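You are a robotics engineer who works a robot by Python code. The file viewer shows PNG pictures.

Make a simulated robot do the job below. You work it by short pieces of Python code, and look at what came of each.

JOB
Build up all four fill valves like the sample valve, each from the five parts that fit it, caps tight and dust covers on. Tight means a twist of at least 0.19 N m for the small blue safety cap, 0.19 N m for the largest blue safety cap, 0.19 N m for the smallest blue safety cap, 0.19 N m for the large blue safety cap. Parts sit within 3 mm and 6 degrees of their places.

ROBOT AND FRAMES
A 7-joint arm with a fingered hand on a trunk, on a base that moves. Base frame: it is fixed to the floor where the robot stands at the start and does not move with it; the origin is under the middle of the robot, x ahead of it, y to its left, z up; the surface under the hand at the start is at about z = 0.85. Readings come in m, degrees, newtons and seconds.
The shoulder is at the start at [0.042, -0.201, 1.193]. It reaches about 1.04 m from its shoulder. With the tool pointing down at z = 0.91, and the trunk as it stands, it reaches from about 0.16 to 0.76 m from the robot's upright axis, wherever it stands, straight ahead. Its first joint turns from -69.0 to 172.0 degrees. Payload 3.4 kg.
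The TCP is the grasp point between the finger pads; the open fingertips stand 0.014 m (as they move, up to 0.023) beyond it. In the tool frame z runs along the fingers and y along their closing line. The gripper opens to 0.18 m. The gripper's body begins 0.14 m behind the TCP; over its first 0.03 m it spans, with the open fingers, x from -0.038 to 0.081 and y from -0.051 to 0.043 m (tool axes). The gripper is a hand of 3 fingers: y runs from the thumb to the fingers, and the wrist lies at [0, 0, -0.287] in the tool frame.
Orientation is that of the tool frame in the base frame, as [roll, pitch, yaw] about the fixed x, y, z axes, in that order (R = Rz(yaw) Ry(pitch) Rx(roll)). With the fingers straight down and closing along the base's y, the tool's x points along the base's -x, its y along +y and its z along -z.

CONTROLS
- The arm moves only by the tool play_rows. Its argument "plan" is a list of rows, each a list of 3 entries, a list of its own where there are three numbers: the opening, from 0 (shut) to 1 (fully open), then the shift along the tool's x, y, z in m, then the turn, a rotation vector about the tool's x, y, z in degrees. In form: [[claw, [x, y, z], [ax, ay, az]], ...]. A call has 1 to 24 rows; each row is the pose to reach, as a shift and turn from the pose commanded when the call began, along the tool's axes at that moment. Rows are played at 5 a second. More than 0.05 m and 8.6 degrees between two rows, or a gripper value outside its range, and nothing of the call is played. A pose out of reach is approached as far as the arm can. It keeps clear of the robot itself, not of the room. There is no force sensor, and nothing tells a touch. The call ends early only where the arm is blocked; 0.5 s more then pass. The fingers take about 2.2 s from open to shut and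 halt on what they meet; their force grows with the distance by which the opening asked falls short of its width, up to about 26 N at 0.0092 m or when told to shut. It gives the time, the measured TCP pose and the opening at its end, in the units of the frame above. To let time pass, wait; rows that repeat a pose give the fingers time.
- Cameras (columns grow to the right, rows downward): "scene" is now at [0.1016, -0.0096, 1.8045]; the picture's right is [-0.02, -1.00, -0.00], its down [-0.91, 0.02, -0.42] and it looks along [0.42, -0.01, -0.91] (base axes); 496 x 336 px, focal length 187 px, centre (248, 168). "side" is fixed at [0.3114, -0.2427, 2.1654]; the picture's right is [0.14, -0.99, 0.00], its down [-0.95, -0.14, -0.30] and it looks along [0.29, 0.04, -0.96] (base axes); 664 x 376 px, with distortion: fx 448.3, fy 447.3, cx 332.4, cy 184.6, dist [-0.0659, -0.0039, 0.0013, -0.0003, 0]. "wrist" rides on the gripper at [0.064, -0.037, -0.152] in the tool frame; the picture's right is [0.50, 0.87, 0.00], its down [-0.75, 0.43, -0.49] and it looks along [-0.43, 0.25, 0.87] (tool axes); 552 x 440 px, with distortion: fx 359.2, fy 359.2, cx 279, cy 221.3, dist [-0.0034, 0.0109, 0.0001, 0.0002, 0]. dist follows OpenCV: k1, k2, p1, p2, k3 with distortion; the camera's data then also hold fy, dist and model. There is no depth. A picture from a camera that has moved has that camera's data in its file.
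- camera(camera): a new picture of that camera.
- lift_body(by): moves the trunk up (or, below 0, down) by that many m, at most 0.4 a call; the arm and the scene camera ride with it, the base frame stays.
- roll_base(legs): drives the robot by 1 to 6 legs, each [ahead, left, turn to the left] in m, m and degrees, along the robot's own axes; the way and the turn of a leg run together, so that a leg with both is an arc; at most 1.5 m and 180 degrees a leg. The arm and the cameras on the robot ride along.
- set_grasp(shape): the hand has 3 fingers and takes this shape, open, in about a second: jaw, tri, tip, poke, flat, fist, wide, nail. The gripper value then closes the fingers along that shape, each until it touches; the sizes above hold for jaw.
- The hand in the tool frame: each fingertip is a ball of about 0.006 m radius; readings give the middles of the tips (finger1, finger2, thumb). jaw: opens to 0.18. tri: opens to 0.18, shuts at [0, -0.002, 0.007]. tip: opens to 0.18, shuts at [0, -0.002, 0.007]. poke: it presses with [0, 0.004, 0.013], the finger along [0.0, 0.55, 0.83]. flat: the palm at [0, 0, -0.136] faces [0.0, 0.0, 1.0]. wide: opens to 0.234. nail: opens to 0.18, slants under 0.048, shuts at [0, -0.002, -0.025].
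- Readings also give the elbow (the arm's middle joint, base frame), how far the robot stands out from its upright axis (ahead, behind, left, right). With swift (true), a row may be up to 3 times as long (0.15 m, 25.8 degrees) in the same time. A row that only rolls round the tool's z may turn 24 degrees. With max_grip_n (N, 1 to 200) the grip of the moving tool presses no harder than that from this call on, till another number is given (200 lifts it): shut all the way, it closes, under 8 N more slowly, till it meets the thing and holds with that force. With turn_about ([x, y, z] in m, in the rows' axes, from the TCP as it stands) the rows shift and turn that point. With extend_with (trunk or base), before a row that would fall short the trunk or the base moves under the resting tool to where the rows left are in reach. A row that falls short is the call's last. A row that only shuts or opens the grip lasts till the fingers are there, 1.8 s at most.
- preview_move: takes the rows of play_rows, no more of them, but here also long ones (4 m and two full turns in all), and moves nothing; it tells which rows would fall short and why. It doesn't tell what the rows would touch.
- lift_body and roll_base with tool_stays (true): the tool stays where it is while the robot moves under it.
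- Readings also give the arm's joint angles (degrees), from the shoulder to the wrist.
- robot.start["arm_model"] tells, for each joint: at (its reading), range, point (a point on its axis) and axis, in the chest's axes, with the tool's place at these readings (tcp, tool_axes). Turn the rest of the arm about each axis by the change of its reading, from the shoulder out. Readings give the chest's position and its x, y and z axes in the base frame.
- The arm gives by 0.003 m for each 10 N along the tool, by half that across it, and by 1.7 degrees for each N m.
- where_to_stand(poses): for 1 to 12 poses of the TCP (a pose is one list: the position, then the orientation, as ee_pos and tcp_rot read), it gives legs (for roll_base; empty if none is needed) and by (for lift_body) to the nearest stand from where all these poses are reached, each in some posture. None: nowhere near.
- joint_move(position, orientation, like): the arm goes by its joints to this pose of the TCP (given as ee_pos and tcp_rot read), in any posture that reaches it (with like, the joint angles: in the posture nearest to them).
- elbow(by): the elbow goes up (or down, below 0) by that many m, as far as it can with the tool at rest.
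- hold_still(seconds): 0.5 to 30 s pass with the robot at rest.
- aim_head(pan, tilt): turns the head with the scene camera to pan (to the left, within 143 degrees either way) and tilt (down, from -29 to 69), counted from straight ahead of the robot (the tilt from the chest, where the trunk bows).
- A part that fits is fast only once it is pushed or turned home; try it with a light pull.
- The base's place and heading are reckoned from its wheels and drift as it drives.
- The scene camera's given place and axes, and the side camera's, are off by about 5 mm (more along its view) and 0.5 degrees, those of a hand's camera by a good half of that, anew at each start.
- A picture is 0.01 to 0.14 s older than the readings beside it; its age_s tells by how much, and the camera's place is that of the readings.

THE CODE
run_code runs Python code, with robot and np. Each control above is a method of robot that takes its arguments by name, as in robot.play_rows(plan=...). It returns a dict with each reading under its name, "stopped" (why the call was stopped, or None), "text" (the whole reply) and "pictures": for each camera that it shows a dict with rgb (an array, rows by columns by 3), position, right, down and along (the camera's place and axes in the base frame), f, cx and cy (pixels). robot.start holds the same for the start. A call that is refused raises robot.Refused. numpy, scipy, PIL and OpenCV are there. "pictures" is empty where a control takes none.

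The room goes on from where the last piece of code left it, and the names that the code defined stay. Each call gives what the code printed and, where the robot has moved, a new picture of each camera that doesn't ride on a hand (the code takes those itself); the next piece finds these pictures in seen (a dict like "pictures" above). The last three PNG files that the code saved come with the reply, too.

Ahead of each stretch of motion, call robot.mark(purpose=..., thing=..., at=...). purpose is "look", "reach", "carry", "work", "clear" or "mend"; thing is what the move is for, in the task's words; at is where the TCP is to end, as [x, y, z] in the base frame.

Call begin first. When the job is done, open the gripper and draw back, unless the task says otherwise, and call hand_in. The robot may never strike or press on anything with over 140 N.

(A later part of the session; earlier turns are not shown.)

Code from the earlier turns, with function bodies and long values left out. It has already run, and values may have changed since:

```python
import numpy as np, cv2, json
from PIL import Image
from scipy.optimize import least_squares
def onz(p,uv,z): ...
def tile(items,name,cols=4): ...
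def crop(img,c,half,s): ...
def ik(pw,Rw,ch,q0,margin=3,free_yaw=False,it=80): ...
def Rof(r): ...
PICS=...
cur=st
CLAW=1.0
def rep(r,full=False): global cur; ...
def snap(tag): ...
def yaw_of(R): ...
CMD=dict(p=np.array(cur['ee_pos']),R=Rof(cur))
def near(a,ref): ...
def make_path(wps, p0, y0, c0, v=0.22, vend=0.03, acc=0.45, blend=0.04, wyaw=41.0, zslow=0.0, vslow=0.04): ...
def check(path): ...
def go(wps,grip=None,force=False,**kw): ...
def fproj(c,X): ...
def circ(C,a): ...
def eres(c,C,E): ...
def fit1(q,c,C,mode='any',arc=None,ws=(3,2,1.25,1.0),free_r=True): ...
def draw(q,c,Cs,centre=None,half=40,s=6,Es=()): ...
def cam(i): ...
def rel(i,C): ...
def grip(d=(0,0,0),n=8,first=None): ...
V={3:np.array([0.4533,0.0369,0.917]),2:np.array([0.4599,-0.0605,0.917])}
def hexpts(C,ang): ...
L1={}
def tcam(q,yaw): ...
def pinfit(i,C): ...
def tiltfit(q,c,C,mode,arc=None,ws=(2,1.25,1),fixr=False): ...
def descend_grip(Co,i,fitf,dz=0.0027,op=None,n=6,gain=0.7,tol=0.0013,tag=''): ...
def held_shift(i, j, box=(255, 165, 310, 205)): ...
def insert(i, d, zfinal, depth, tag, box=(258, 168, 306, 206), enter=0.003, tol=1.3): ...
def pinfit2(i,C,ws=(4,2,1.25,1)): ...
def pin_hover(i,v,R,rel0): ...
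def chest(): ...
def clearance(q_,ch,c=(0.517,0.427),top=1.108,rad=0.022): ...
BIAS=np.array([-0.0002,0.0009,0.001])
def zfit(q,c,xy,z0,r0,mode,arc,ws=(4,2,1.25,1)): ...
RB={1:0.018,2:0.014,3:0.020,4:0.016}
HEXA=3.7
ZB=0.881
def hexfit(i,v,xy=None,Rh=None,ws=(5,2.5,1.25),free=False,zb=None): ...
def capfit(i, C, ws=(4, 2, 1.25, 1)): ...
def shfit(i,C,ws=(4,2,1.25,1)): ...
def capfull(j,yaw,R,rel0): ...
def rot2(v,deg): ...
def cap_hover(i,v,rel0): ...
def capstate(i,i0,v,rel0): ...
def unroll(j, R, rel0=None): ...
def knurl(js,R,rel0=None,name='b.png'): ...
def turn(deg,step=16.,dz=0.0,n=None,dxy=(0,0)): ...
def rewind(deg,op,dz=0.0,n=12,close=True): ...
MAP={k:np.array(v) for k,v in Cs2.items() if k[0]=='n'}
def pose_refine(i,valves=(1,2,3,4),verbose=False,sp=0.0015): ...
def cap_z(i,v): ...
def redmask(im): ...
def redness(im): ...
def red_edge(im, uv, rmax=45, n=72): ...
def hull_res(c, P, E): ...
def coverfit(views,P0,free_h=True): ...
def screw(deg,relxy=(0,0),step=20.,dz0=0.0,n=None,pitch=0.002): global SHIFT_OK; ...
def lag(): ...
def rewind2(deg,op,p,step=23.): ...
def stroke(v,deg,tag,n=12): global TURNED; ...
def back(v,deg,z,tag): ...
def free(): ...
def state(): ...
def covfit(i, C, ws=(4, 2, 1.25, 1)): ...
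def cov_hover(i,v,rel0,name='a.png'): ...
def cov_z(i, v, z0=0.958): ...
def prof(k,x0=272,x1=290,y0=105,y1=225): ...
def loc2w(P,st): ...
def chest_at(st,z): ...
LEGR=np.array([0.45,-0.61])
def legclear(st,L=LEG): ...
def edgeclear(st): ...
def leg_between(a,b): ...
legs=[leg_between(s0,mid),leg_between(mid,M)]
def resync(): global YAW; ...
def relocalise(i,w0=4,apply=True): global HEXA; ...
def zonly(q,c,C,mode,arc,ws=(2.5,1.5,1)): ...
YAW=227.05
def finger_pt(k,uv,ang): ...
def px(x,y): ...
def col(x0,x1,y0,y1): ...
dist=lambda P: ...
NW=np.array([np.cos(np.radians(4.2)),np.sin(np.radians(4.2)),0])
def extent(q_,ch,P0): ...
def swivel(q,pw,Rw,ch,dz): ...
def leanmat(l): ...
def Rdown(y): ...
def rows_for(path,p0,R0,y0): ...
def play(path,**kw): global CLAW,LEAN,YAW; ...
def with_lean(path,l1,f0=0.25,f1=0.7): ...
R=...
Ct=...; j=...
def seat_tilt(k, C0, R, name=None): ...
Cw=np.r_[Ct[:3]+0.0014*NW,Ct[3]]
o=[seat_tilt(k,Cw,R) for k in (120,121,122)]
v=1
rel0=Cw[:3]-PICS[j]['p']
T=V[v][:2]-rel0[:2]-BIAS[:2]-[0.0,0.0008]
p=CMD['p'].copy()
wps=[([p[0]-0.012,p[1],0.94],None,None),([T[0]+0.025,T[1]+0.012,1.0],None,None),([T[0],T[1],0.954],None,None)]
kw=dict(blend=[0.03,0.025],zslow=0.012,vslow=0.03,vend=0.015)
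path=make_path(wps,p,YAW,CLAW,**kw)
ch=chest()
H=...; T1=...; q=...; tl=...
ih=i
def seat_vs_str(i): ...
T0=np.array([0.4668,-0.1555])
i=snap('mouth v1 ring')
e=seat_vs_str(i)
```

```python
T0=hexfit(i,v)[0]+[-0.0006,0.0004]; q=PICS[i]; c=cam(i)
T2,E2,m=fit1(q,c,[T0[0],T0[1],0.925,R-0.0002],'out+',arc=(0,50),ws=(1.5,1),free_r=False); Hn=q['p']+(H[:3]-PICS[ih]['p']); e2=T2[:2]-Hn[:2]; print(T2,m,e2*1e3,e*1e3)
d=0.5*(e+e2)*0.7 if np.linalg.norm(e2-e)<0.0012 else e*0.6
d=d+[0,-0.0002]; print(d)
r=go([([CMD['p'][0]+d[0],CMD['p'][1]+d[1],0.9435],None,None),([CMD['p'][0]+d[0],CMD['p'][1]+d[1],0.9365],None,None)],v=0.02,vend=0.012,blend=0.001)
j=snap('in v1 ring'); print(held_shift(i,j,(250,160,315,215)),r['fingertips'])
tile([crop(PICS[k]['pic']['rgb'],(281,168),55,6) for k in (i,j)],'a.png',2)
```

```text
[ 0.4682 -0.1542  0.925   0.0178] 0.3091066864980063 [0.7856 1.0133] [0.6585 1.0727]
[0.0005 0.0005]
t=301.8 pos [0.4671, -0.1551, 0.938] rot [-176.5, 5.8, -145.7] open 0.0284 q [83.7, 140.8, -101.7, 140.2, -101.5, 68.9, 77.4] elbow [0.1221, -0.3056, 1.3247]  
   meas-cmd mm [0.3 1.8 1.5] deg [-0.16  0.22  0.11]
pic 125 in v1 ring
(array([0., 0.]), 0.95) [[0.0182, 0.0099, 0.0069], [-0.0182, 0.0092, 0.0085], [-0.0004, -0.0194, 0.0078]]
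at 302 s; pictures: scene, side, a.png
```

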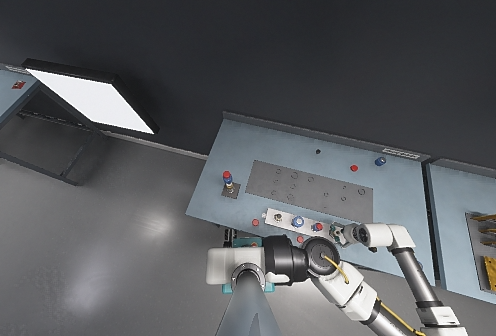

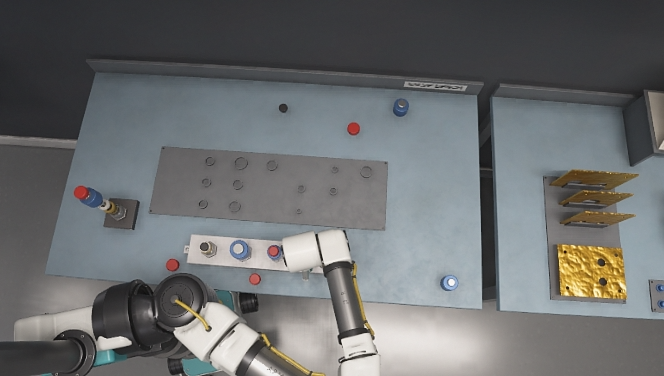

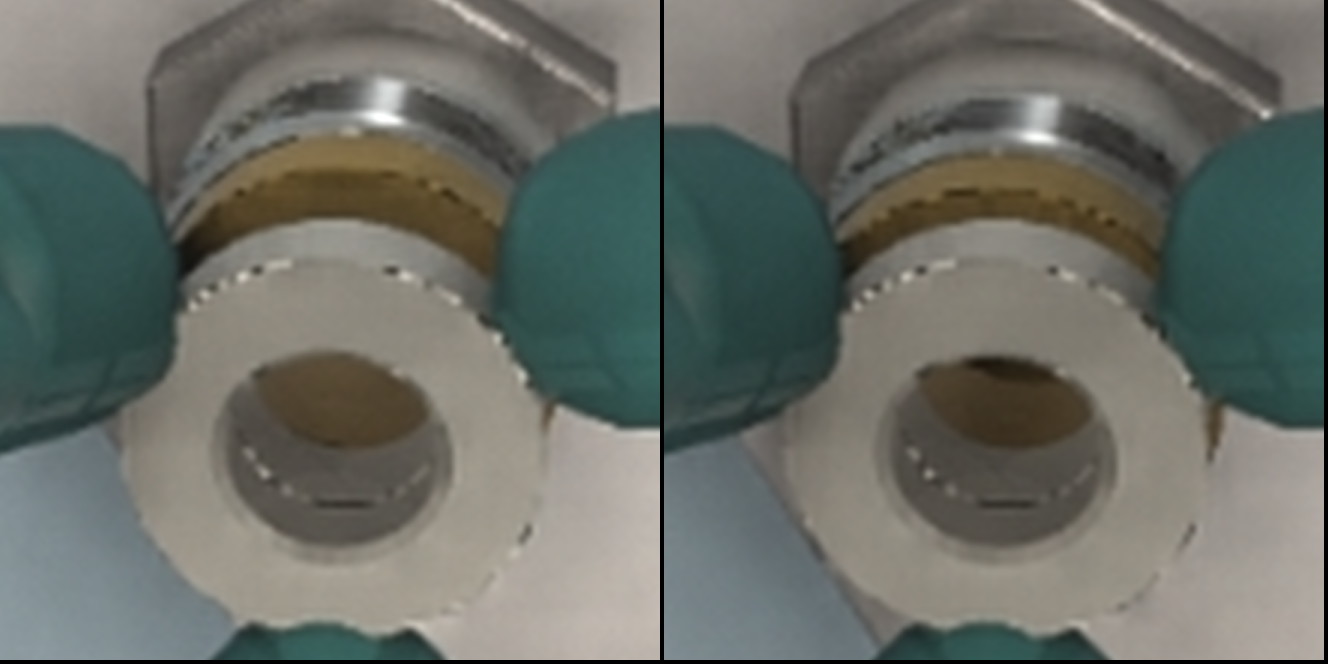

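```python
A=L1['pinD']; p=CMD['p'].copy()
path=with_lean(make_path([([p[0]+0.001,p[1],0.99],None,None),([A[0]-0.02,A[1]-0.007,0.965],218,0.04),([A[0]+0.001,A[1]-0.002,0.907],None,None)],p,YAW,0.043/0.18,blend=[0.028,0.04],zslow=0.012,vslow=0.03,vend=0.015),0.0,0.15,0.6)
t=check(path); print(len(path),t)
if t.startswith('every'):
    robot.mark(purpose='clear',thing='large white seat',at=[float(p[0]),float(p[1]),0.97]); play(np.array([np.r_[p,YAW,0.043/0.18]]))
    i_rel=snap('released v1 ring')
    robot.mark(purpose='reach',thing='large pin',at=[float(A[0]),float(A[1]),0.881]); r=play(path)
    i=snap('hover pinD'); q=PICS[i]
    C,m=pinfit2(i,[A[0],A[1],0.8787,R-0.006],ws=(8,4,2,1.25,1)); print(C,m,rel(i,C)*1e3)
    C1,m=pinfit(i,[C[0],C[1],0.8787,R-0.0045]); print(C1,m,rel(i,C1)*1e3)
    tile([draw(q,cam(i),[C,C1],half=45,s=7),crop(PICS[i_rel]['pic']['rgb'],(281,170),52,6)],'a.png',2)
```

```text
17 every row is in reach
t=302.9 pos [0.4673, -0.1549, 0.9379] rot [-176.5, 5.9, -145.6] open 0.0425 q [83.7, 140.8, -101.7, 140.3, -101.6, 68.9, 77.4] elbow [0.1221, -0.3056, 1.3247]  
   meas-cmd mm [0.5 2.  1.4] deg [-0.1   0.14  0.21]
pic 126 released v1 ring
t=306.9 pos [0.9308, 0.0087, 0.9071] rot [179.9, -0.4, -142.2] open 0.0415 q [78.2, 56.4, -83.8, 58.6, -94.0, 82.8, 75.1] elbow [0.6147, -0.155, 1.2485]  
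   meas-cmd mm [1.8 4.  0.1] deg [-0.17  0.38 -0.2 ]
pic 127 hover pinD
[0.9302 0.0084 0.8787 0.0122] 0.1670742796677565 [ -0.563   -0.3344 -28.4   ]
[0.9304 0.0084 0.8787 0.0139] 0.11000456160272576 [ -0.3685  -0.3479 -28.4   ]
at 307 s; pictures: scene, side, a.png
```

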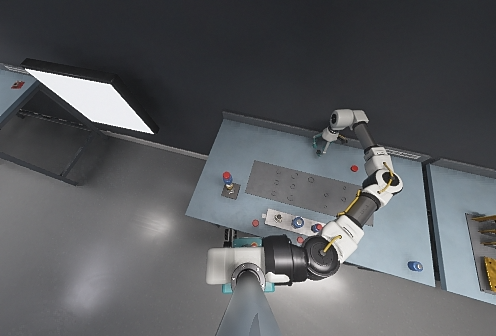

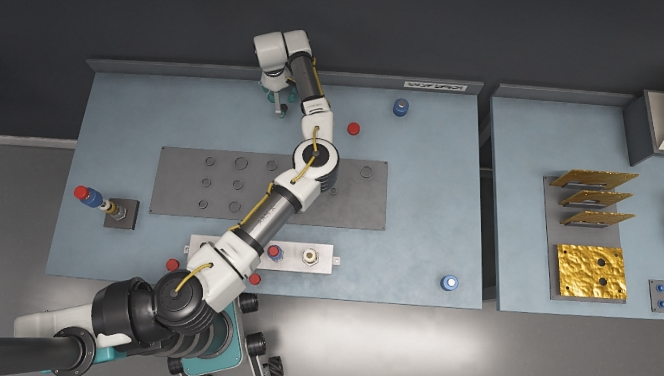

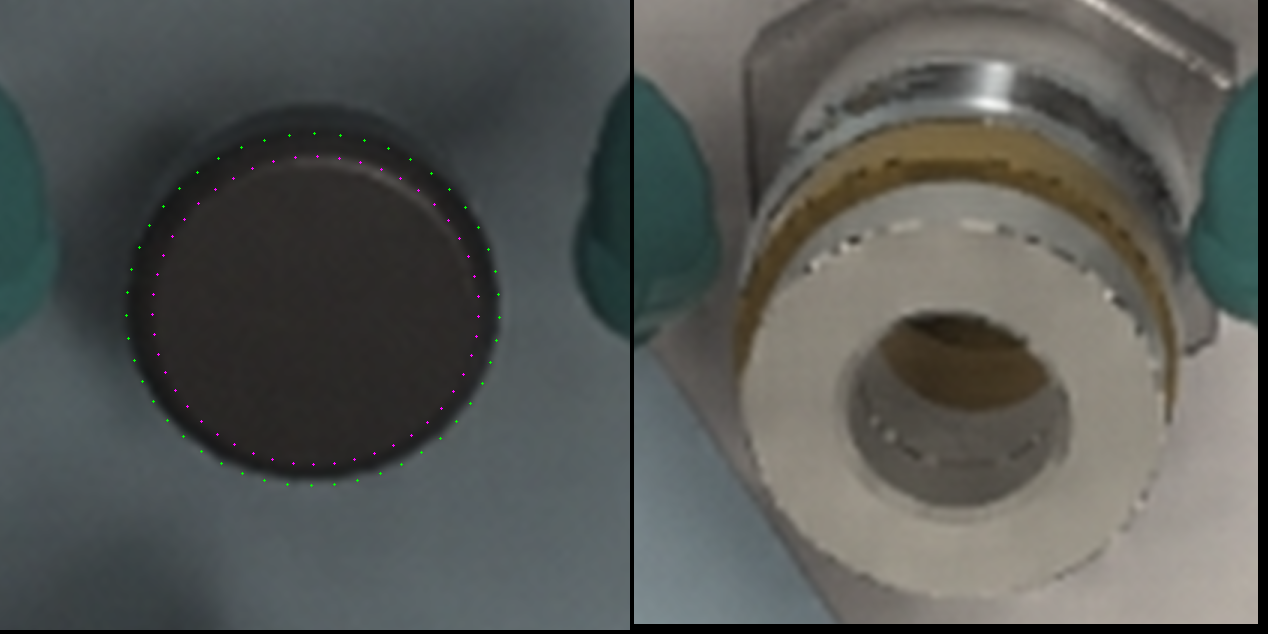

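```python
j,C,ok=descend_grip(C,i,pinfit2,dz=0.0025,op=0.036,n=4,gain=0.5,tol=0.0014,tag='pinD')
def carry_pin():
    global i,rel0,H,T0,T1,tl
    rel0=rel(j,C); T=np.array([0.4682,-0.1552])-rel0[:2]-[0.0003,0.0017]; p=CMD['p'].copy()
    robot.mark(purpose='carry',thing='large pin',at=[float(V[1][0]),float(V[1][1]),0.944])
    r=go([([p[0],p[1],0.955],None,None),([T[0]+0.02,T[1]+0.004,1.005],None,None),([T[0],T[1],0.971],None,None)],blend=[0.03,0.025],zslow=0.012,vslow=0.03,vend=0.015)
    i=snap('hover v1 pin'); H,T0,T1,tl=pin_hover(i,1,R,rel0); print('hex',hexfit(i,1)[:4]); print((T0-H)[:2]*1e3,(T1-H)[:2]*1e3,held_shift(j,i))
if ok and 0.02<cur['opening']<0.029: carry_pin()
```

```text
t=308.8 pos [0.9275, 0.0057, 0.8809] rot [179.9, -0.4, -142.2] open 0.0357 q [75.8, 56.1, -84.0, 58.1, -94.1, 80.3, 74.9] elbow [0.6127, -0.1523, 1.2365]  
   meas-cmd mm [-1.2  1.2  0. ] deg [-0.17  0.38 -0.2 ]
pic 128 at pinD
[0.93   0.0067 0.8787 0.0123] 0.18 [ 2.4855  1.0406 -2.2   ]
NOT CLOSED
at 309 s; pictures: scene, side, a.png
```

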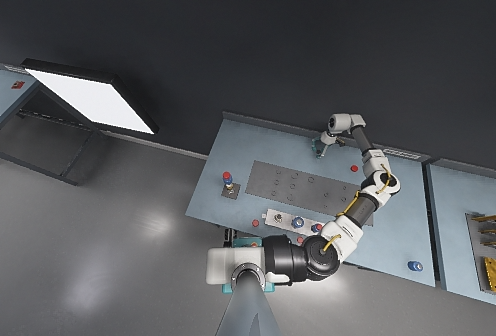

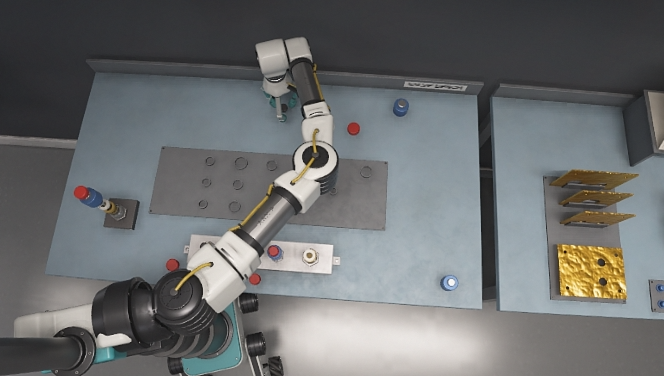

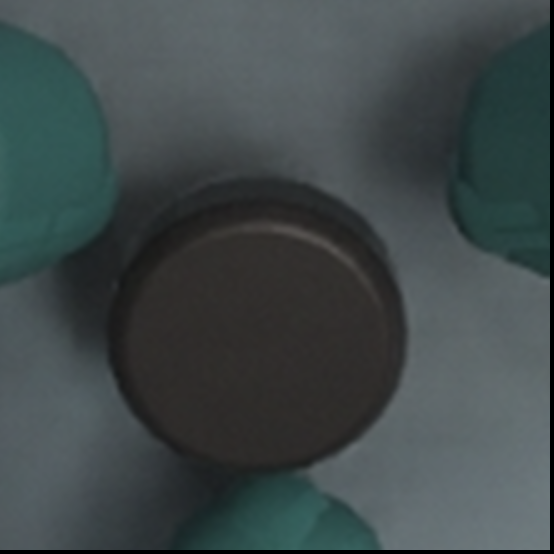

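```python
r=play(np.array([np.r_[CMD['p']+[0.0022,0.0009,0.0002],YAW,CLAW]]))
j=snap('at pinD 2'); C,m=pinfit2(j,C); e=rel(j,C); print(C,m,e*1e3); j0=j
if np.linalg.norm(e[:2])<0.0014:
    r=grip(n=4); print(r['fingertips']); j=snap('grip pinD'); C,m=pinfit2(j,C); print(C,m,rel(j,C)*1e3)
    tile([crop(PICS[k]['pic']['rgb'],(281,180),55,5) for k in (j0,j)],'a.png',2)
    if 0.02<cur['opening']<0.029 and np.linalg.norm(rel(j,C)[:2])<0.0025: carry_pin()
```

```text
t=309.5 pos [0.9288, 0.008, 0.8815] rot [179.9, -0.4, -142.2] open 0.0357 q [75.9, 55.5, -83.9, 57.2, -94.0, 80.4, 74.6] elbow [0.6166, -0.1507, 1.2336]  
   meas-cmd mm [-2.1  2.6  0.4] deg [-0.17  0.38 -0.2 ]
pic 129 at pinD 2
[0.9286 0.0073 0.8787 0.0123] 0.1983560358411266 [-0.2261 -0.6541 -2.8   ]
t=310.9 pos [0.9289, 0.0079, 0.8815] rot [179.9, -0.4, -142.2] open 0.0232 q [76.0, 55.5, -83.9, 57.2, -94.1, 80.4, 74.6] elbow [0.6166, -0.1507, 1.2336]  
   meas-cmd mm [-2.   2.5  0.4] deg [-0.17  0.38 -0.2 ]
[[0.0172, 0.009, 0.0076], [-0.0165, 0.0094, 0.0068], [-0.0002, -0.017, 0.0067]]
pic 130 grip pinD
[0.9275 0.0092 0.8787 0.0123] 0.16839878291936972 [-1.4177  1.3191 -2.8   ]
t=315.6 pos [0.4673, -0.1554, 0.971] rot [180.0, -0.3, -142.2] open 0.0228 q [83.1, 135.3, -93.7, 137.6, -93.4, 80.1, 75.5] elbow [0.1591, -0.3161, 1.3269]  
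   meas-cmd mm [-2.   2.8  0. ] deg [-0.18  0.24 -0.2 ]
pic 131 hover v1 pin
in hand [-0.9501  0.2828 -2.8    12.0802] [ 3.5789 -2.2356] 0.14
head [ 0.4663 -0.1551  0.9682  0.0121] seat bore [ 0.4663 -0.1538  0.933   0.009 ] 0.19 seat lower edge [ 0.4668 -0.1536  0.925   0.0165] 0.09
hex (array([ 0.4674, -0.1549]), np.float64(0.026), np.float64(0.10098038659928357), 24)
[-0.0079  1.3112] [0.4123 1.4891] (array([-1.5, -1.5]), 0.77)
at 316 s; pictures: scene, side, a.png, b.png
```

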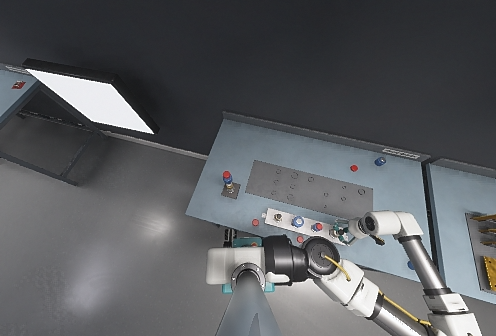

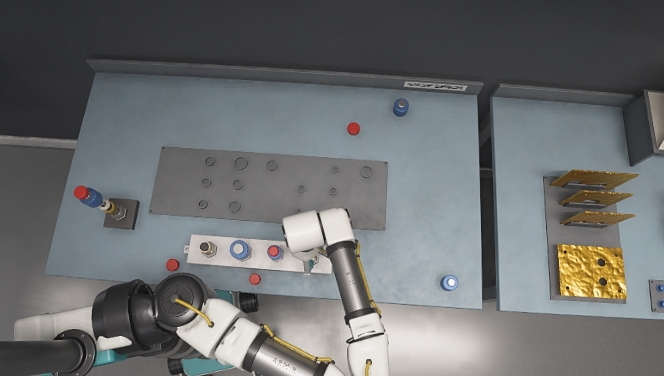

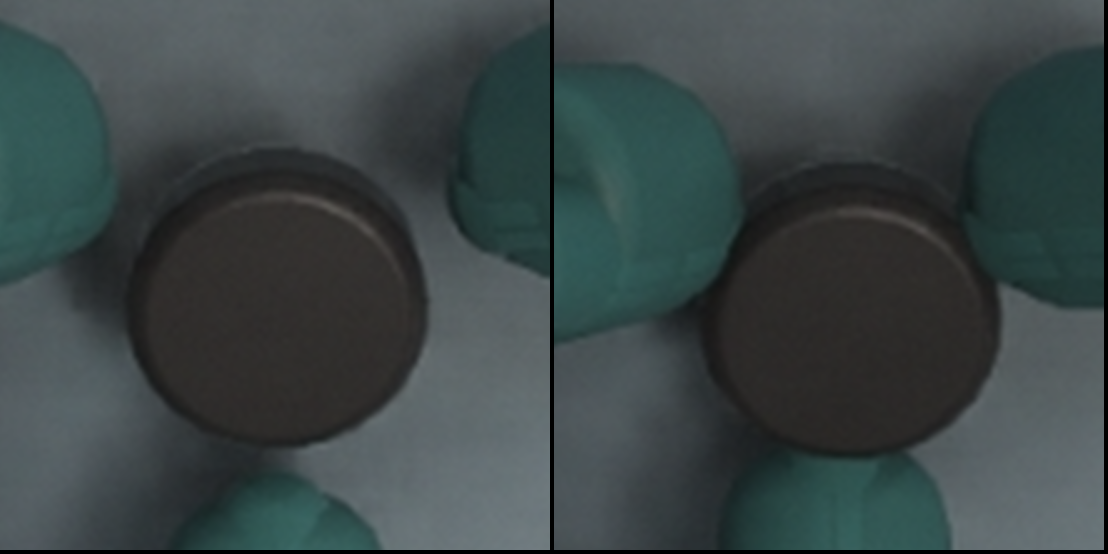

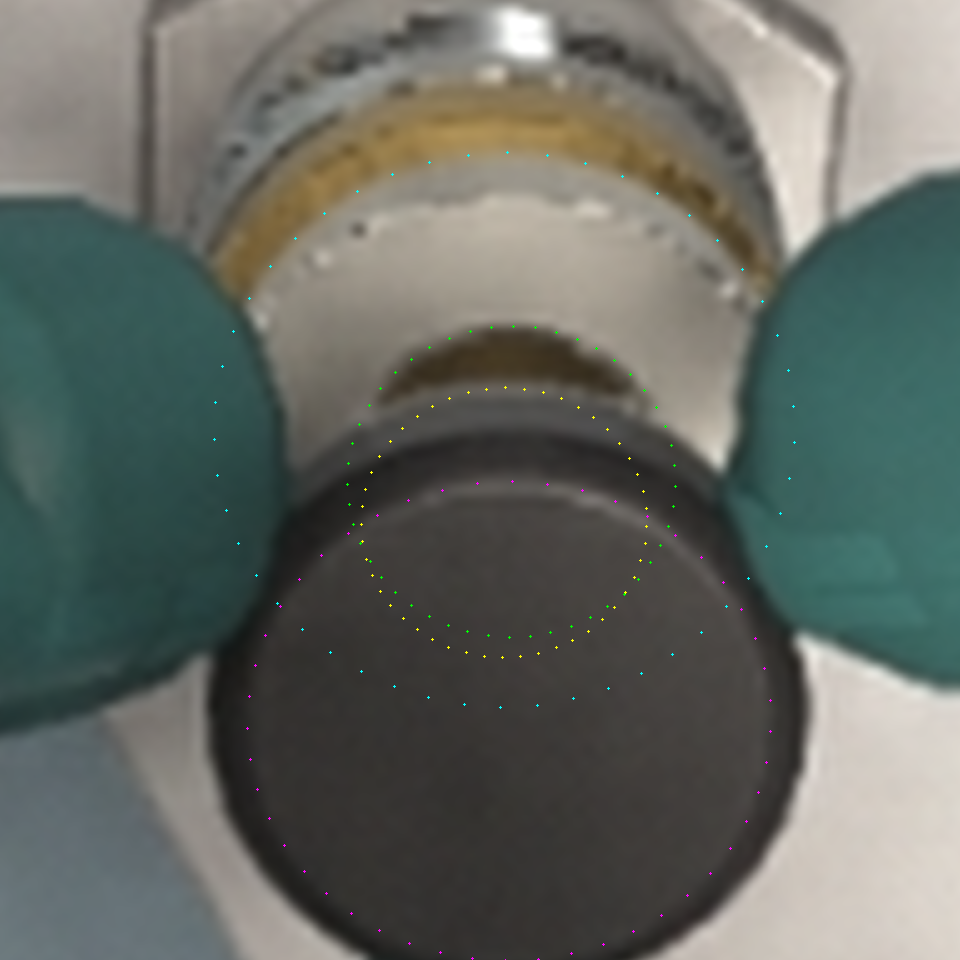

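```python
for k in (128,129,130,131):
    q=PICS[k]; r0=(np.array([0.9286,0.0073,0.8787])-PICS[129]['p']) if k!=128 else np.array([0.0025,0.001,-0.0022])
    C_,tl_,m=tiltfit(q,tcam(q,YAW),[*r0,R-0.006],'out-',ws=(4,2,1.25,1))
    Lo,E,m2=fit1(q,tcam(q,YAW),[C_[0],C_[1],C_[2]-0.008,R-0.004],'any',arc=(0,40),ws=(2,1.25,1),free_r=False)
    print(k,(C_*1e3).round(1),tl_.round(1),round(m,2),'lower edge',((Lo-C_)[:2]*1e3).round(1),round(m2,2))
for k in (24,40,57):
    q=PICS[k]; Rk={24:0.02,40:0.014,57:0.016}[k]; yk=yaw_of(q['R']); C_,tl_,m=tiltfit(q,tcam(q,yk),[0,0,-0.0025,Rk-0.006],'out-',ws=(4,2,1.25,1)); print(k,rot2(tl_,218-yk).round(1))
```

```text
128 [ 2.5  1.  -2.2 12.1] [ 0.8 -3.6] 0.1 lower edge [0.1 0.4] 0.14
129 [-0.2 -0.7 -2.8 12.1] [ 1.2 -4. ] 0.11 lower edge [0.1 0.5] 0.17
130 [-1.4  1.3 -2.8 12.2] [-0.  -2.4] 0.12 lower edge [0.1 0.4] 0.12
131 [-1.   0.3 -2.8 12.1] [ 3.6 -2.2] 0.14 lower edge [-0.2  0.2] 0.29
24 [ 1.8 -1. ]
40 [ 0.4 -1.5]
57 [ 1.9 -3.2]
at 316 s; pictures: none, as the robot has not moved
```

```python
ok=insert(i,(0.0003,0.001),0.9447,0.016,'v1 pin',box=(258,172,306,212)); print(ok)
```

```text
t=316.7 pos [0.4698, -0.1552, 0.9583] rot [179.9, -0.3, -142.2] open 0.0228 q [83.1, 134.6, -95.2, 137.4, -94.5, 78.9, 76.0] elbow [0.165, -0.3183, 1.3205]  
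   meas-cmd mm [0.2 2.  0.9] deg [-0.11  0.3  -0.2 ]
pic 132 mouth v1 pin
shift in hand [0. 0.] 0.99
t=317.6 pos [0.468, -0.1541, 0.9454] rot [179.9, -0.3, -142.2] open 0.0228 q [82.8, 133.9, -97.7, 137.0, -96.5, 76.9, 76.6] elbow [0.1686, -0.3217, 1.323]  
   meas-cmd mm [-1.6  3.1  1. ] deg [-0.11  0.3  -0.2 ]
pic 133 in v1 pin
shift in hand [0. 0.] 0.98
True
at 318 s; pictures: scene, side, a.png
```

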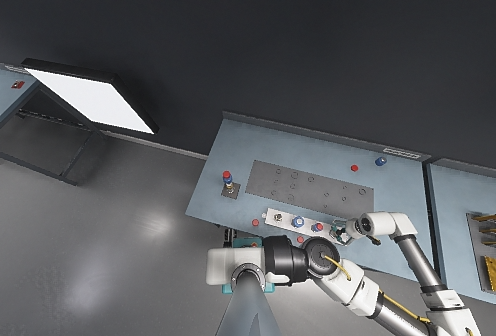

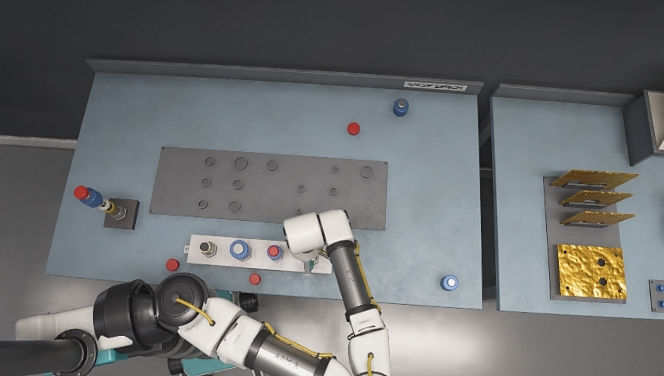

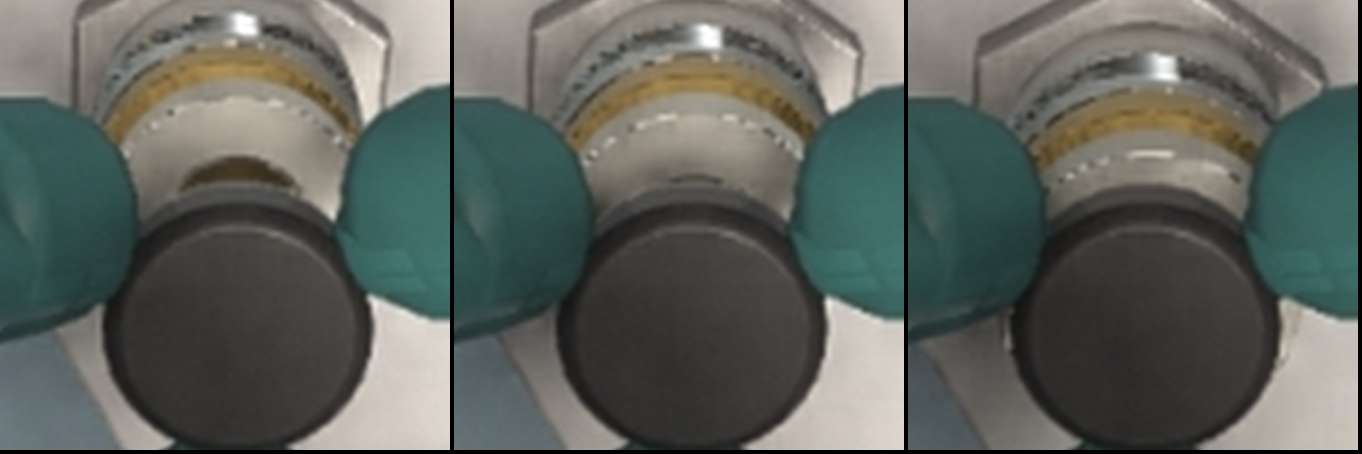

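```python
x,y,h=cur['robot x, y, heading']; LEG=np.array([0.395,0.605])
st0=robot.start['pictures']['scene']; print('right leg foot',onz(st0,np.array([[808/2.6,546/2.6],[476/2.6,583/2.6]]),0.0))
TR=dict(capC=(0.988,-0.365,0.886),capCh=(0.97,-0.36,0.96),capD=(0.447,-0.558,0.886),capDh=(0.447,-0.558,0.96),redA=(0.8945,-0.224,0.867),redB=(0.38,-0.005,0.867),redC=(0.389,0.242,0.867),v1=(0.468,-0.155,0.94),v1h=(0.468,-0.155,1.0),v3=(0.4534,0.039,0.96),v4=(0.4464,0.1365,0.94))
def seed(P,c):
    sh=c[0]+c[1]@[0.017,-0.202,0]; d=np.array(P[:2])-sh[:2]; az=np.degrees(np.arctan2(d[1],d[0]))-np.degrees(np.arctan2(c[1][1,0],c[1][0,0])); j4=2*np.degrees(np.arccos(min(0.97,np.linalg.norm(d)/0.74)))
    return np.array([85,-az+j4/2,-92,j4,-92,82,0.])
res=[]
for hh in (5,12,19,26,33):
  for yy in np.arange(-0.24,-0.06,0.02):
    for ec in (0.14,0.16):
        st=np.array([0.353-0.075*yy-ec,yy,hh]); lc=legclear(st,LEGR)
        if lc<0.04: continue
        c=chest_at(st,0); Q={};E=0
        for k,P in TR.items():
            q,e=ik(P,Rdown(260),c,seed(P,c),free_yaw=True,margin=0); Q[k]=q; E=max(E,e)
            if E>0.001: break
        if E<0.001:
            A_=np.array(list(Q.values())); res.append((round(min(A_[:,3].min()-12,144-A_[:,3].max(),147-A_[:,1].max(),A_[:,1].min()+23),1),st.round(3),round(lc,3),ec,A_[:,3].min().round(),A_[:,3].max().round(),A_[:,1].min().round(),A_[:,1].max().round()))
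res.sort(key=lambda a:-a[0])
for a in res[:12]: print(*a)
```

```text
right leg foot [[ 0.4704 -0.6137  0.    ]
 [ 0.3658  0.6     0.    ]]
3.5 [ 0.204 -0.14  19.   ] 0.231 0.16 33.0 140.0 -20.0 140.0
1.7 [ 0.202 -0.12  19.   ] 0.25 0.16 31.0 142.0 -17.0 141.0
1.4 [ 0.223 -0.14  19.   ] 0.224 0.14 42.0 143.0 -21.0 144.0
1.0 [ 0.22 -0.1  12.  ] 0.253 0.14 27.0 143.0 -22.0 134.0
0.7 [ 0.205 -0.16  19.   ] 0.211 0.16 34.0 138.0 -22.0 139.0
0.0 [ 0.222 -0.12  12.   ] 0.233 0.14 30.0 141.0 -23.0 133.0
0.0 [ 0.202 -0.12  12.   ] 0.237 0.16 14.0 138.0 -23.0 129.0
0.0 [ 0.225 -0.16  19.   ] 0.205 0.14 43.0 140.0 -23.0 143.0
0.0 [ 0.2 -0.1 19. ] 0.269 0.16 29.0 144.0 -14.0 142.0
0.0 [ 0.208 -0.2   26.   ] 0.181 0.16 45.0 143.0 -21.0 147.0
0.0 [ 0.206 -0.18  26.   ] 0.199 0.16 44.0 141.0 -18.0 147.0
-2.8 [ 0.2 -0.1 12. ] 0.257 0.16 9.0 140.0 -20.0 130.0
at 318 s; pictures: none, as the robot has not moved
```

```python
res=[]
for hh in (18,20,22,24,26):
  for yy in np.arange(-0.19,-0.10,0.015):
    for ec in (0.165,0.175,0.185,0.195):
        st=np.array([0.353-0.075*yy-ec,yy,hh]); c=chest_at(st,0); Q={};E=0
        for k,P in TR.items():
            q,e=ik(P,Rdown(260),c,seed(P,c),free_yaw=True,margin=0); Q[k]=q; E=max(E,e)
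            if E>0.001: break
        if E<0.001:
            A_=np.array(list(Q.values())); res.append((round(min((A_[:,3].min()-12)/2,144-A_[:,3].max(),147-A_[:,1].max(),A_[:,1].min()+23),1),st.round(3),ec,A_[:,3].min().round(),A_[:,3].max().round(),A_[:,1].min().round(),A_[:,1].max().round()))
res.sort(key=lambda a:-a[0])
for a in res[:8]: print(*a)
SR=res[0][1]; c=chest_at(SR,0)
for k,P in TR.items():
    q,e=ik(P,Rdown(260),c,seed(P,c),margin=0); print(k,q.round(),round(e,4),'J7+yaw',round(q[6]+260),extent(q,c,np.array(P))[0] if k=='capC' else '',clearance(q,c)[0] if k=='redC' else '')
```

```text
5.6 [ 0.179 -0.145 22.   ] 0.185 23.0 138.0 -16.0 140.0
5.4 [ 0.171 -0.175 24.   ] 0.195 23.0 136.0 -17.0 140.0
5.3 [ 0.18 -0.16 22.  ] 0.185 25.0 137.0 -18.0 139.0
5.1 [ 0.181 -0.175 24.   ] 0.185 30.0 137.0 -18.0 142.0
4.9 [ 0.17 -0.16 24.  ] 0.195 22.0 137.0 -15.0 141.0
4.9 [ 0.172 -0.19  26.   ] 0.195 28.0 138.0 -17.0 142.0
4.8 [ 0.189 -0.145 20.   ] 0.175 26.0 138.0 -18.0 139.0
4.6 [ 0.19 -0.16 22.  ] 0.175 31.0 138.0 -18.0 141.0
capC [ 80.  41. -89.  23. -88.  80.  14.] 0.0001 J7+yaw 274 0.041 
capCh [ 87.  48. -90.  38. -89.  86.  22.] 0.0 J7+yaw 282  
capD [  89.  137. -111.  130. -103.   73.   27.] 0.0 J7+yaw 287  
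capDh [ 86. 140. -97. 133. -94.  80.  25.] 0.0 J7+yaw 285  
redA [ 80.  46. -92.  59. -92.  77.  45.] 0.0 J7+yaw 305  
redB [  69.   16.  -94.  121. -113.   93.  138.] 0.0001 J7+yaw 398  
redC [  78.  -15.  -97.   73. -101.   83.  121.] 0.0 J7+yaw 381  [0.097 0.123 0.438 0.157]
v1 [  80.   49.  -91.  137. -101.   89.  120.] 0.0 J7+yaw 380  
v1h [ 89.  49. -89. 138. -91.  91. 121.] 0.0 J7+yaw 381  
v3 [ 85.  17. -91. 112. -96.  90. 128.] 0.0 J7+yaw 388  
v4 [ 84.   3. -92.  95. -97.  88. 124.] 0.0001 J7+yaw 384
at 318 s; pictures: none, as the robot has not moved
```

```python
p=CMD['p'].copy()
robot.mark(purpose='clear',thing='large pin',at=[float(p[0]),float(p[1])-0.01,1.0]); play(np.array([np.r_[p,YAW,0.038/0.18]]))
i_rel=snap('released v1 pin')
r=go([([p[0],p[1],0.985],YAW+4,0.042),([p[0]-0.003,p[1]-0.012,1.005],270,0.058)],blend=0.02,vend=0.08,wyaw=80)
i_up=snap('above v1 pin')
V2frame=({k:v_.copy() for k,v_ in V.items()},{k:v_.copy() for k,v_ in MAP.items()},{k:v_.copy() for k,v_ in L1.items()},HEXA)
SR=np.array([0.183,-0.155,22.]); legs=[leg_between(np.array(cur['robot x, y, heading']),SR)]; print(legs)
robot.mark(purpose='reach',thing='small blue safety cap',at=[0.46,-0.545,1.005])
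r=rep(robot.roll_base(legs=legs)); print(r['robot x, y, heading']); STAND=3
i=snap('stand R')
tile([crop(PICS[i_rel]['pic']['rgb'],(281,170),55,4),PICS[i_up]['pic']['rgb'],PICS[i]['pic']['rgb']],'a.png',3)
```

```text
t=318.8 pos [0.4676, -0.1544, 0.9455] rot [180.0, -0.3, -142.2] open 0.0364 q [82.8, 134.0, -97.7, 137.0, -96.5, 76.9, 76.4] elbow [0.1686, -0.3217, 1.323]  
   meas-cmd mm [-2.   2.8  1.1] deg [-0.18  0.24 -0.2 ]
pic 134 released v1 pin
Traceback (most recent call last):
  File "code154", line 4, in <module>
    r=go([([p[0],p[1],0.985],YAW+4,0.042),([p[0]-0.003,p[1]-0.012,1.005],270,0.058)],blend=0.02,vend=0.08,wyaw=80)
  File "code12", line 57, in go
    return play(path,**({'max_grip_n':grip} if grip else {}))
  File "code141", line 19, in play
    r=robot.play_rows(plan=rows_for(ch,CMD['p'],CMD['R'],YAW),**kw); rep(r)
Refused: row 3 steps farther than a row can; nothing moved
at 319 s; pictures: scene, side
```

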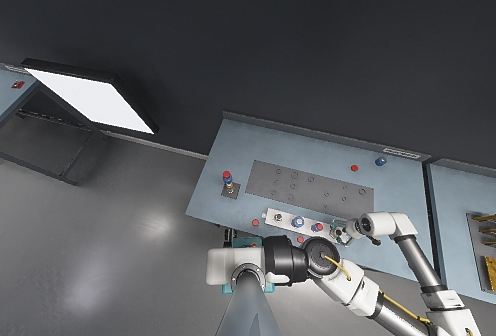

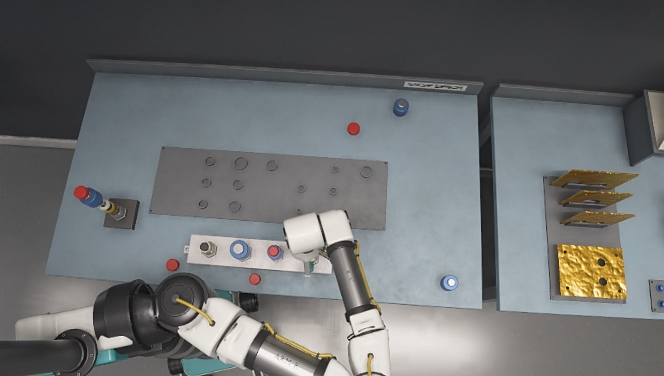

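```python
r=go([([p[0],p[1],0.985],YAW+12,0.042),([p[0]-0.003,p[1]-0.012,1.005],255,0.056)],blend=0.02,vend=0.08)
i_up=snap('above v1 pin')
V2frame=({k:v_.copy() for k,v_ in V.items()},{k:v_.copy() for k,v_ in MAP.items()},{k:v_.copy() for k,v_ in L1.items()},HEXA)
SR=np.array([0.183,-0.155,22.]); legs=[leg_between(np.array(cur['robot x, y, heading']),SR)]; print(legs)
mc=np.array(cur['ee_pos'])-CMD['p']; ey=near(yaw_of(Rof(cur)),YAW)-YAW
robot.mark(purpose='reach',thing='small blue safety cap',at=[0.46,-0.545,1.005])
r=rep(robot.roll_base(legs=legs)); print(r['robot x, y, heading']); STAND=3
i=snap('stand R')
tile([crop(PICS[i_rel]['pic']['rgb'],(281,170),55,4),PICS[i_up]['pic']['rgb'],PICS[i]['pic']['rgb']],'a.png',3)
```

```text
t=320.7 pos [0.4663, -0.1666, 1.0063] rot [179.8, 0.1, -105.2] open 0.0531 q [83.4, 138.1, -87.5, 136.7, -88.2, 84.3, 34.6] elbow [0.1439, -0.3127, 1.3305]  
   meas-cmd mm [-0.3  2.6  1.3] deg [ 0.15  0.17 -0.2 ]
pic 135 above v1 pin
[[-0.15093299949012018, -0.3498690300846915, 1.3000000000000007]]
t=323.8 pos [0.4656, -0.545, 1.0064] rot [180.0, 0.0, -104.1] open 0.0532 q [83.4, 138.1, -87.5, 136.7, -88.2, 84.3, 34.6] elbow [0.1466, -0.6947, 1.3309]  
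[0.1835, -0.1599, 21.7]
pic 136 stand R
at 324 s; pictures: scene, side, a.png
```

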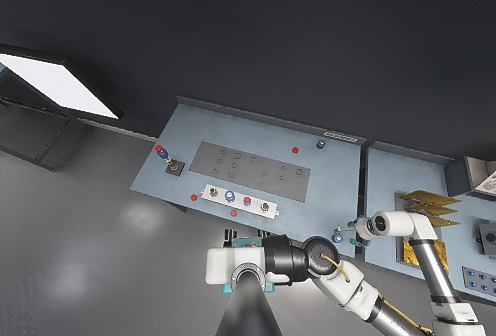

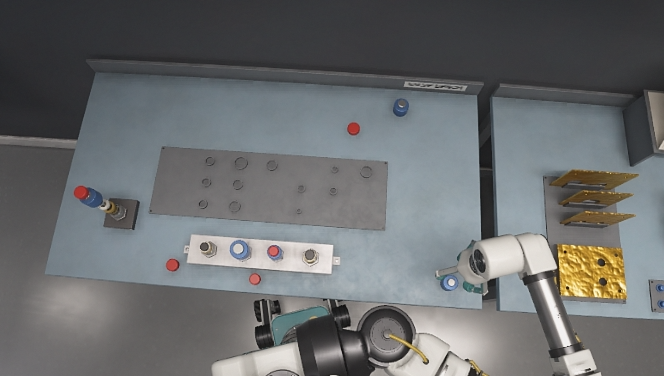

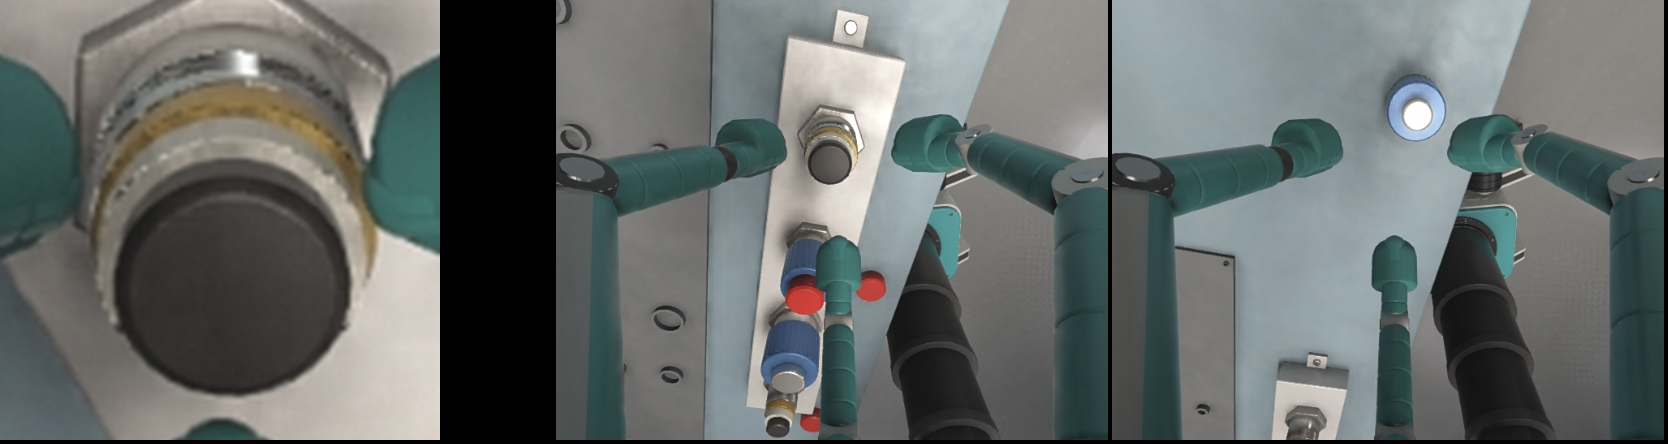

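```python
for k in (134,135):
    q=PICS[k]; c=cam(k); xy,_,m,n,_=hexfit(k,1)
    T,E,m1=fit1(q,c,[*xy,0.9408,RB[1]-0.006],'out-',ws=(3,1.5,1))
    o=least_squares(lambda x:eres(c,[xy[0]+x[1]*1e-3*c['right'][0],xy[1]+x[1]*1e-3*c['right'][1],0.9408+x[0]*1e-3,T[3]],E),[0.,0.],loss='cauchy',f_scale=0.3).x
    print(k,'hex',xy,round(m,2),'pin',T,round(m1,2),'z if centred',0.9408+o[0]*1e-3,'side',o[1].round(1))
YAW=near(yaw_of(Rof(cur)),YAW)-ey; CMD['p']=np.array(cur['ee_pos'])-BIAS; CMD['R']=Rdown(YAW); print(YAW)
R=RB[4]; A=L1['capD']; P=onz(cam(i),np.array([304.5,111.]),0.8896); print(P,A)
C,m=shfit(i,[P[0],P[1],0.8896,R+0.0054],ws=(6,3,2,1.25,1)); print(C,m)
print('hex1',hexfit(i,1,ws=(6,3,1.5))[:4],V[1])
q=PICS[i]; c=cam(i); im=cv2.resize(q['pic']['rgb'],None,fx=2,fy=2,interpolation=cv2.INTER_CUBIC)
for k,C_ in list(MAP.items())+[('c',C)]:
    for u in fproj(c,circ(C_,np.linspace(0,6.28,24))): cv2.circle(im,tuple(((u+.5)*2-.5).round().astype(int)),1,(255,0,255),-1)
for u in fproj(c,hexpts([*V[1][:2],ZB,RB[1]+0.008],HEXA)): cv2.circle(im,tuple(((u+.5)*2-.5).round().astype(int)),2,(0,255,0),-1)
Image.fromarray(im).save('a.png')
```

```text
134 hex [ 0.4665 -0.1545] 0.12 pin [ 0.4666 -0.1541  0.9408  0.0121] 0.15 z if centred 0.9416367488445786 side 0.0
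135 hex [ 0.4679 -0.1549] 0.16 pin [ 0.4681 -0.1547  0.9408  0.012 ] 0.18 z if centred 0.9412645228209122 side -0.2
256.09999999999997
[ 0.4524 -0.5598  0.8896] [ 0.4466 -0.5585  0.9005]
[ 0.4524 -0.5588  0.8896  0.0215] 0.1660320682922955
hex1 (array([ 0.4685, -0.1577]), np.float64(0.026), np.float64(0.11025575462599183), 36) [ 0.4683 -0.1563  0.9168]
at 324 s; pictures: a.png
```

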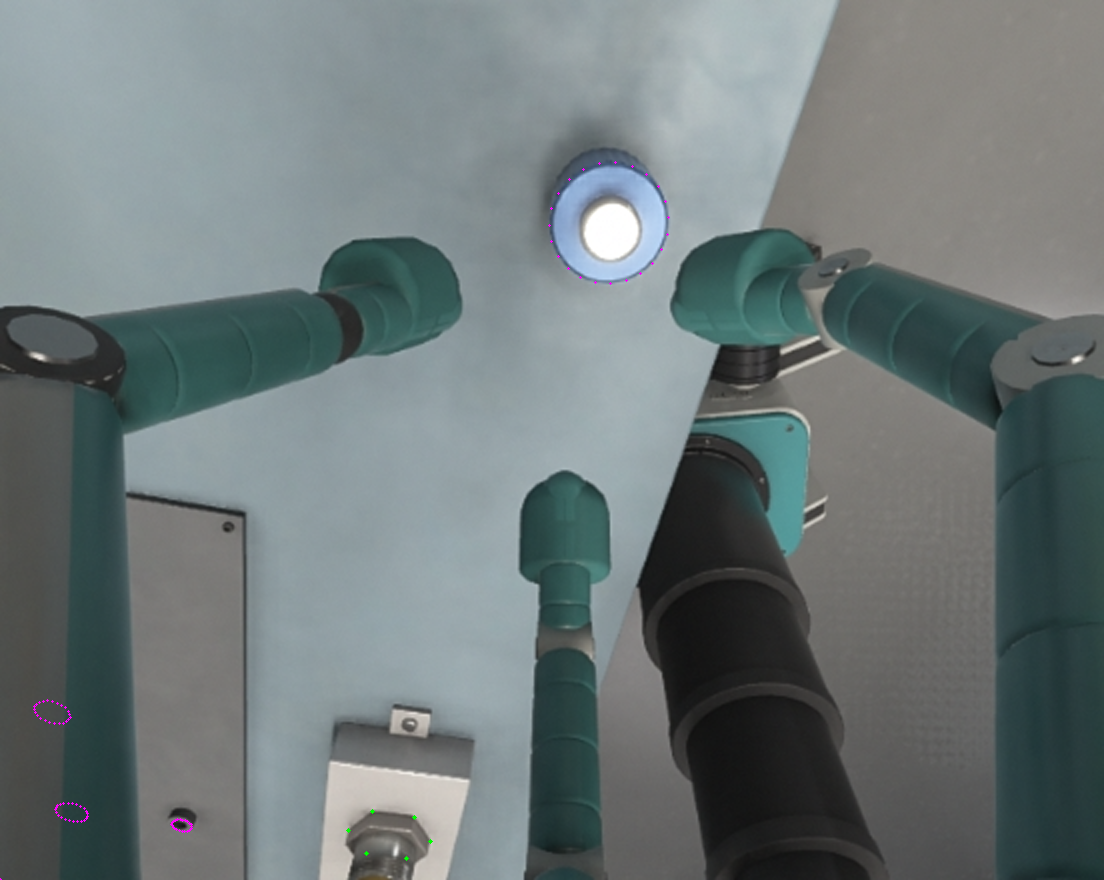

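```python
A=C.copy()
r=go([([A[0]+0.001,A[1],0.96],YAW+32,0.058),([A[0],A[1]-0.0008,0.917],YAW+52,None)],blend=0.03,zslow=0.01,vslow=0.035,vend=0.015)
i=snap('hover capD'); C,m=shfit(i,A,ws=(6,3,2,1.25,1)); print(C,m,rel(i,C)*1e3)
if m<0.3: j,C,ok=descend_grip(C,i,shfit,dz=-0.0036,op=0.056,n=12,gain=0.75,tol=0.0025,tag='capD')
```

```text
t=326.2 pos [0.4505, -0.5595, 0.9172] rot [179.8, 0.4, -52.3] open 0.0548 q [83.4, 137.8, -104.5, 134.0, -99.8, 72.4, -18.9] elbow [0.1424, -0.6932, 1.3209]  
   meas-cmd mm [-1.9  0.1  0.2] deg [ 0.19  0.4  -0.4 ]
pic 137 hover capD
[ 0.4515 -0.5592  0.8896  0.0214] 0.0886955474443328 [  1.0366   0.2812 -27.6   ]
t=327.5 pos [0.4516, -0.5575, 0.8855] rot [179.8, 0.4, -52.3] open 0.0548 q [84.5, 135.6, -110.2, 132.4, -103.8, 69.1, -17.3] elbow [0.1542, -0.7005, 1.3098]  
   meas-cmd mm [-1.6  1.9 -0.1] deg [ 0.19  0.4  -0.4 ]
pic 138 at capD
[ 0.4517 -0.5583  0.8896  0.0213] 0.13 [ 0.0643 -0.7931  4.1   ]
t=328.9 pos [0.4512, -0.5579, 0.8852] rot [179.8, 0.4, -52.3] open 0.0368 q [84.5, 135.7, -110.3, 132.4, -103.8, 69.1, -17.4] elbow [0.1539, -0.6978, 1.3098]  
   meas-cmd mm [-2.   1.5 -0.4] deg [ 0.19  0.4  -0.4 ]
[[0.0218, 0.014, 0.0072], [-0.0209, 0.0128, 0.0071], [0.0, -0.0212, 0.0071]]
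pic 139 grip capD
[ 0.4493 -0.5582  0.8896  0.0198] 0.18 [-1.9341 -0.2706  4.4   ]
at 329 s; pictures: scene, side, a.png
```

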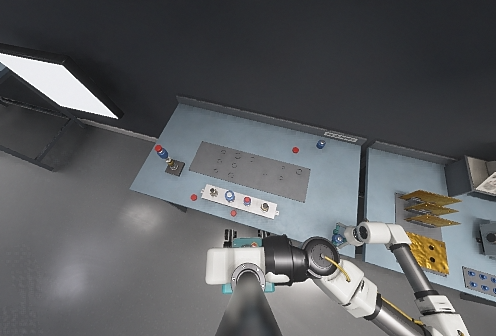

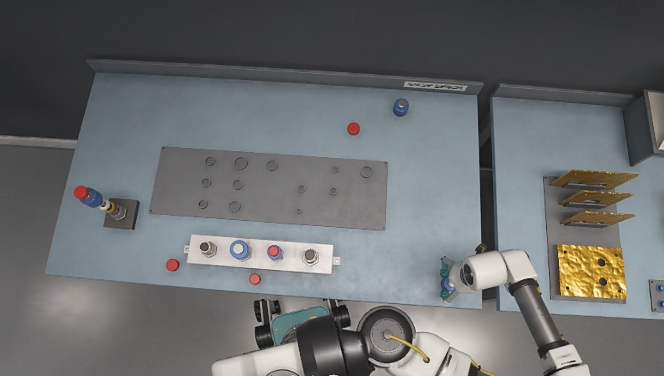

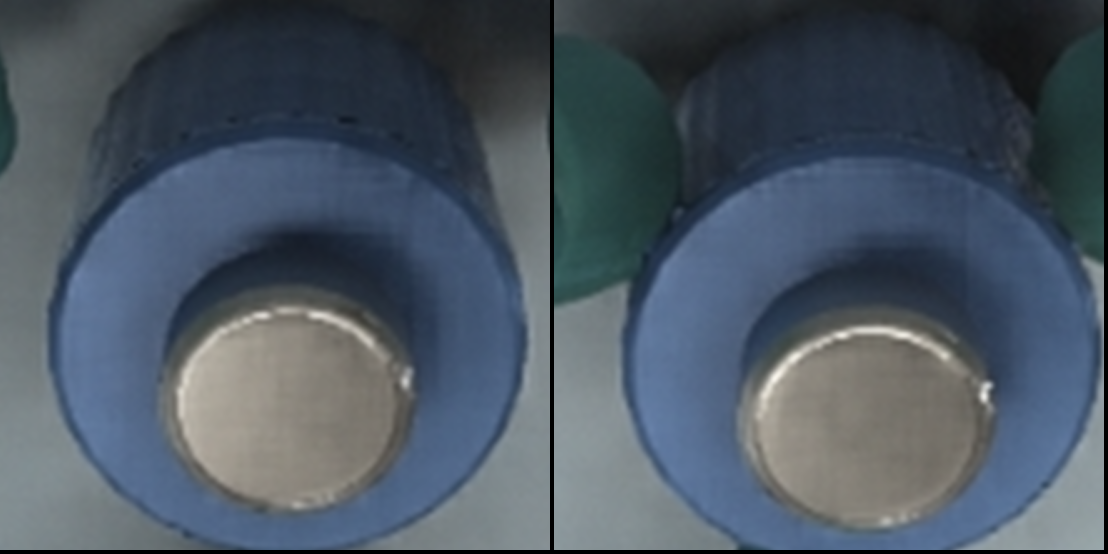

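```python
v=4; S_,F_,N_,im=capfull(j,YAW,R,np.array([-0.002,0.0,0.0044])); rel0=S_[:3]; yv=515
relv=np.r_[rot2(rel0[:2],yv-YAW)[:2],rel0[2]]
for D_ in (V,MAP,L1):
    for k in D_: D_[k][:2]+=[0.0003,-0.0018]
T=V[v][:2]-relv[:2]-BIAS[:2]; p=CMD['p'].copy()
robot.mark(purpose='carry',thing='small blue safety cap',at=[float(V[v][0]),float(V[v][1]),0.945])
r=go([([p[0],p[1],0.95],YAW+10,None),([0.60,-0.42,1.01],352,None),([0.57,0.03,1.02],468,None),([T[0]+0.008,T[1]-0.006,1.018],yv-4,None),([T[0],T[1],0.981],yv,None)],blend=[0.03,0.12,0.1,0.02],zslow=0.012,vslow=0.03,vend=0.015)
i=snap('hover v4 cap'); xy,F_,S_,N_=cap_hover(i,v,relv); print((xy-F_[:2])*1e3,(xy-S_[:2])*1e3,(V[v][:2]-S_[:2])*1e3)
Image.fromarray(cv2.resize(PICS[i]['pic']['rgb'],None,fx=1.6,fy=1.6)).save('a.png')
```

```text
139 shoulder [-1.9 -2.3  4.4 21. ] 0.11 foot [ -1.9  -2.3 -33.   21.5] 9 boss [-2.5 -2.6 15.3  9.6] 0.25
t=333.2 pos [0.5838, -0.1658, 1.0176] rot [180.0, -0.2, 57.3] open 0.0365 q [87.0, 54.4, -83.1, 124.6, -90.0, 94.2, -55.5] elbow [0.6241, -0.5209, 1.2817]  
t=336.7 pos [0.4474, 0.1344, 0.9839] rot [179.9, -0.2, 154.8] open 0.0373 q [86.2, 1.3, -88.7, 95.6, -94.6, 91.5, -128.6] elbow [0.6319, -0.1707, 1.2637]  
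   meas-cmd mm [1.1 3.5 2.9] deg [ 0.18  0.14 -0.2 ]
pic 140 hover v4 cap
140 shoulder [ 0.3  2.1  4.4 21.4] 0.13 foot [  0.    1.4 -33.   21.5] 0.26 boss [ 0.8  2.5 15.3 10.3] 0.44
hex [0.4483 0.1391] 0.13 24
foot [0.4474 0.1359 0.9509 0.0215] shoulder [0.4477 0.1365 0.9883 0.0214] boss [0.4482 0.1368 0.9992 0.0103]
[0.9783 3.1336] [0.5913 2.5342] [-1.0196 -1.846 ]
at 337 s; pictures: scene, side, b.png, a.png
```

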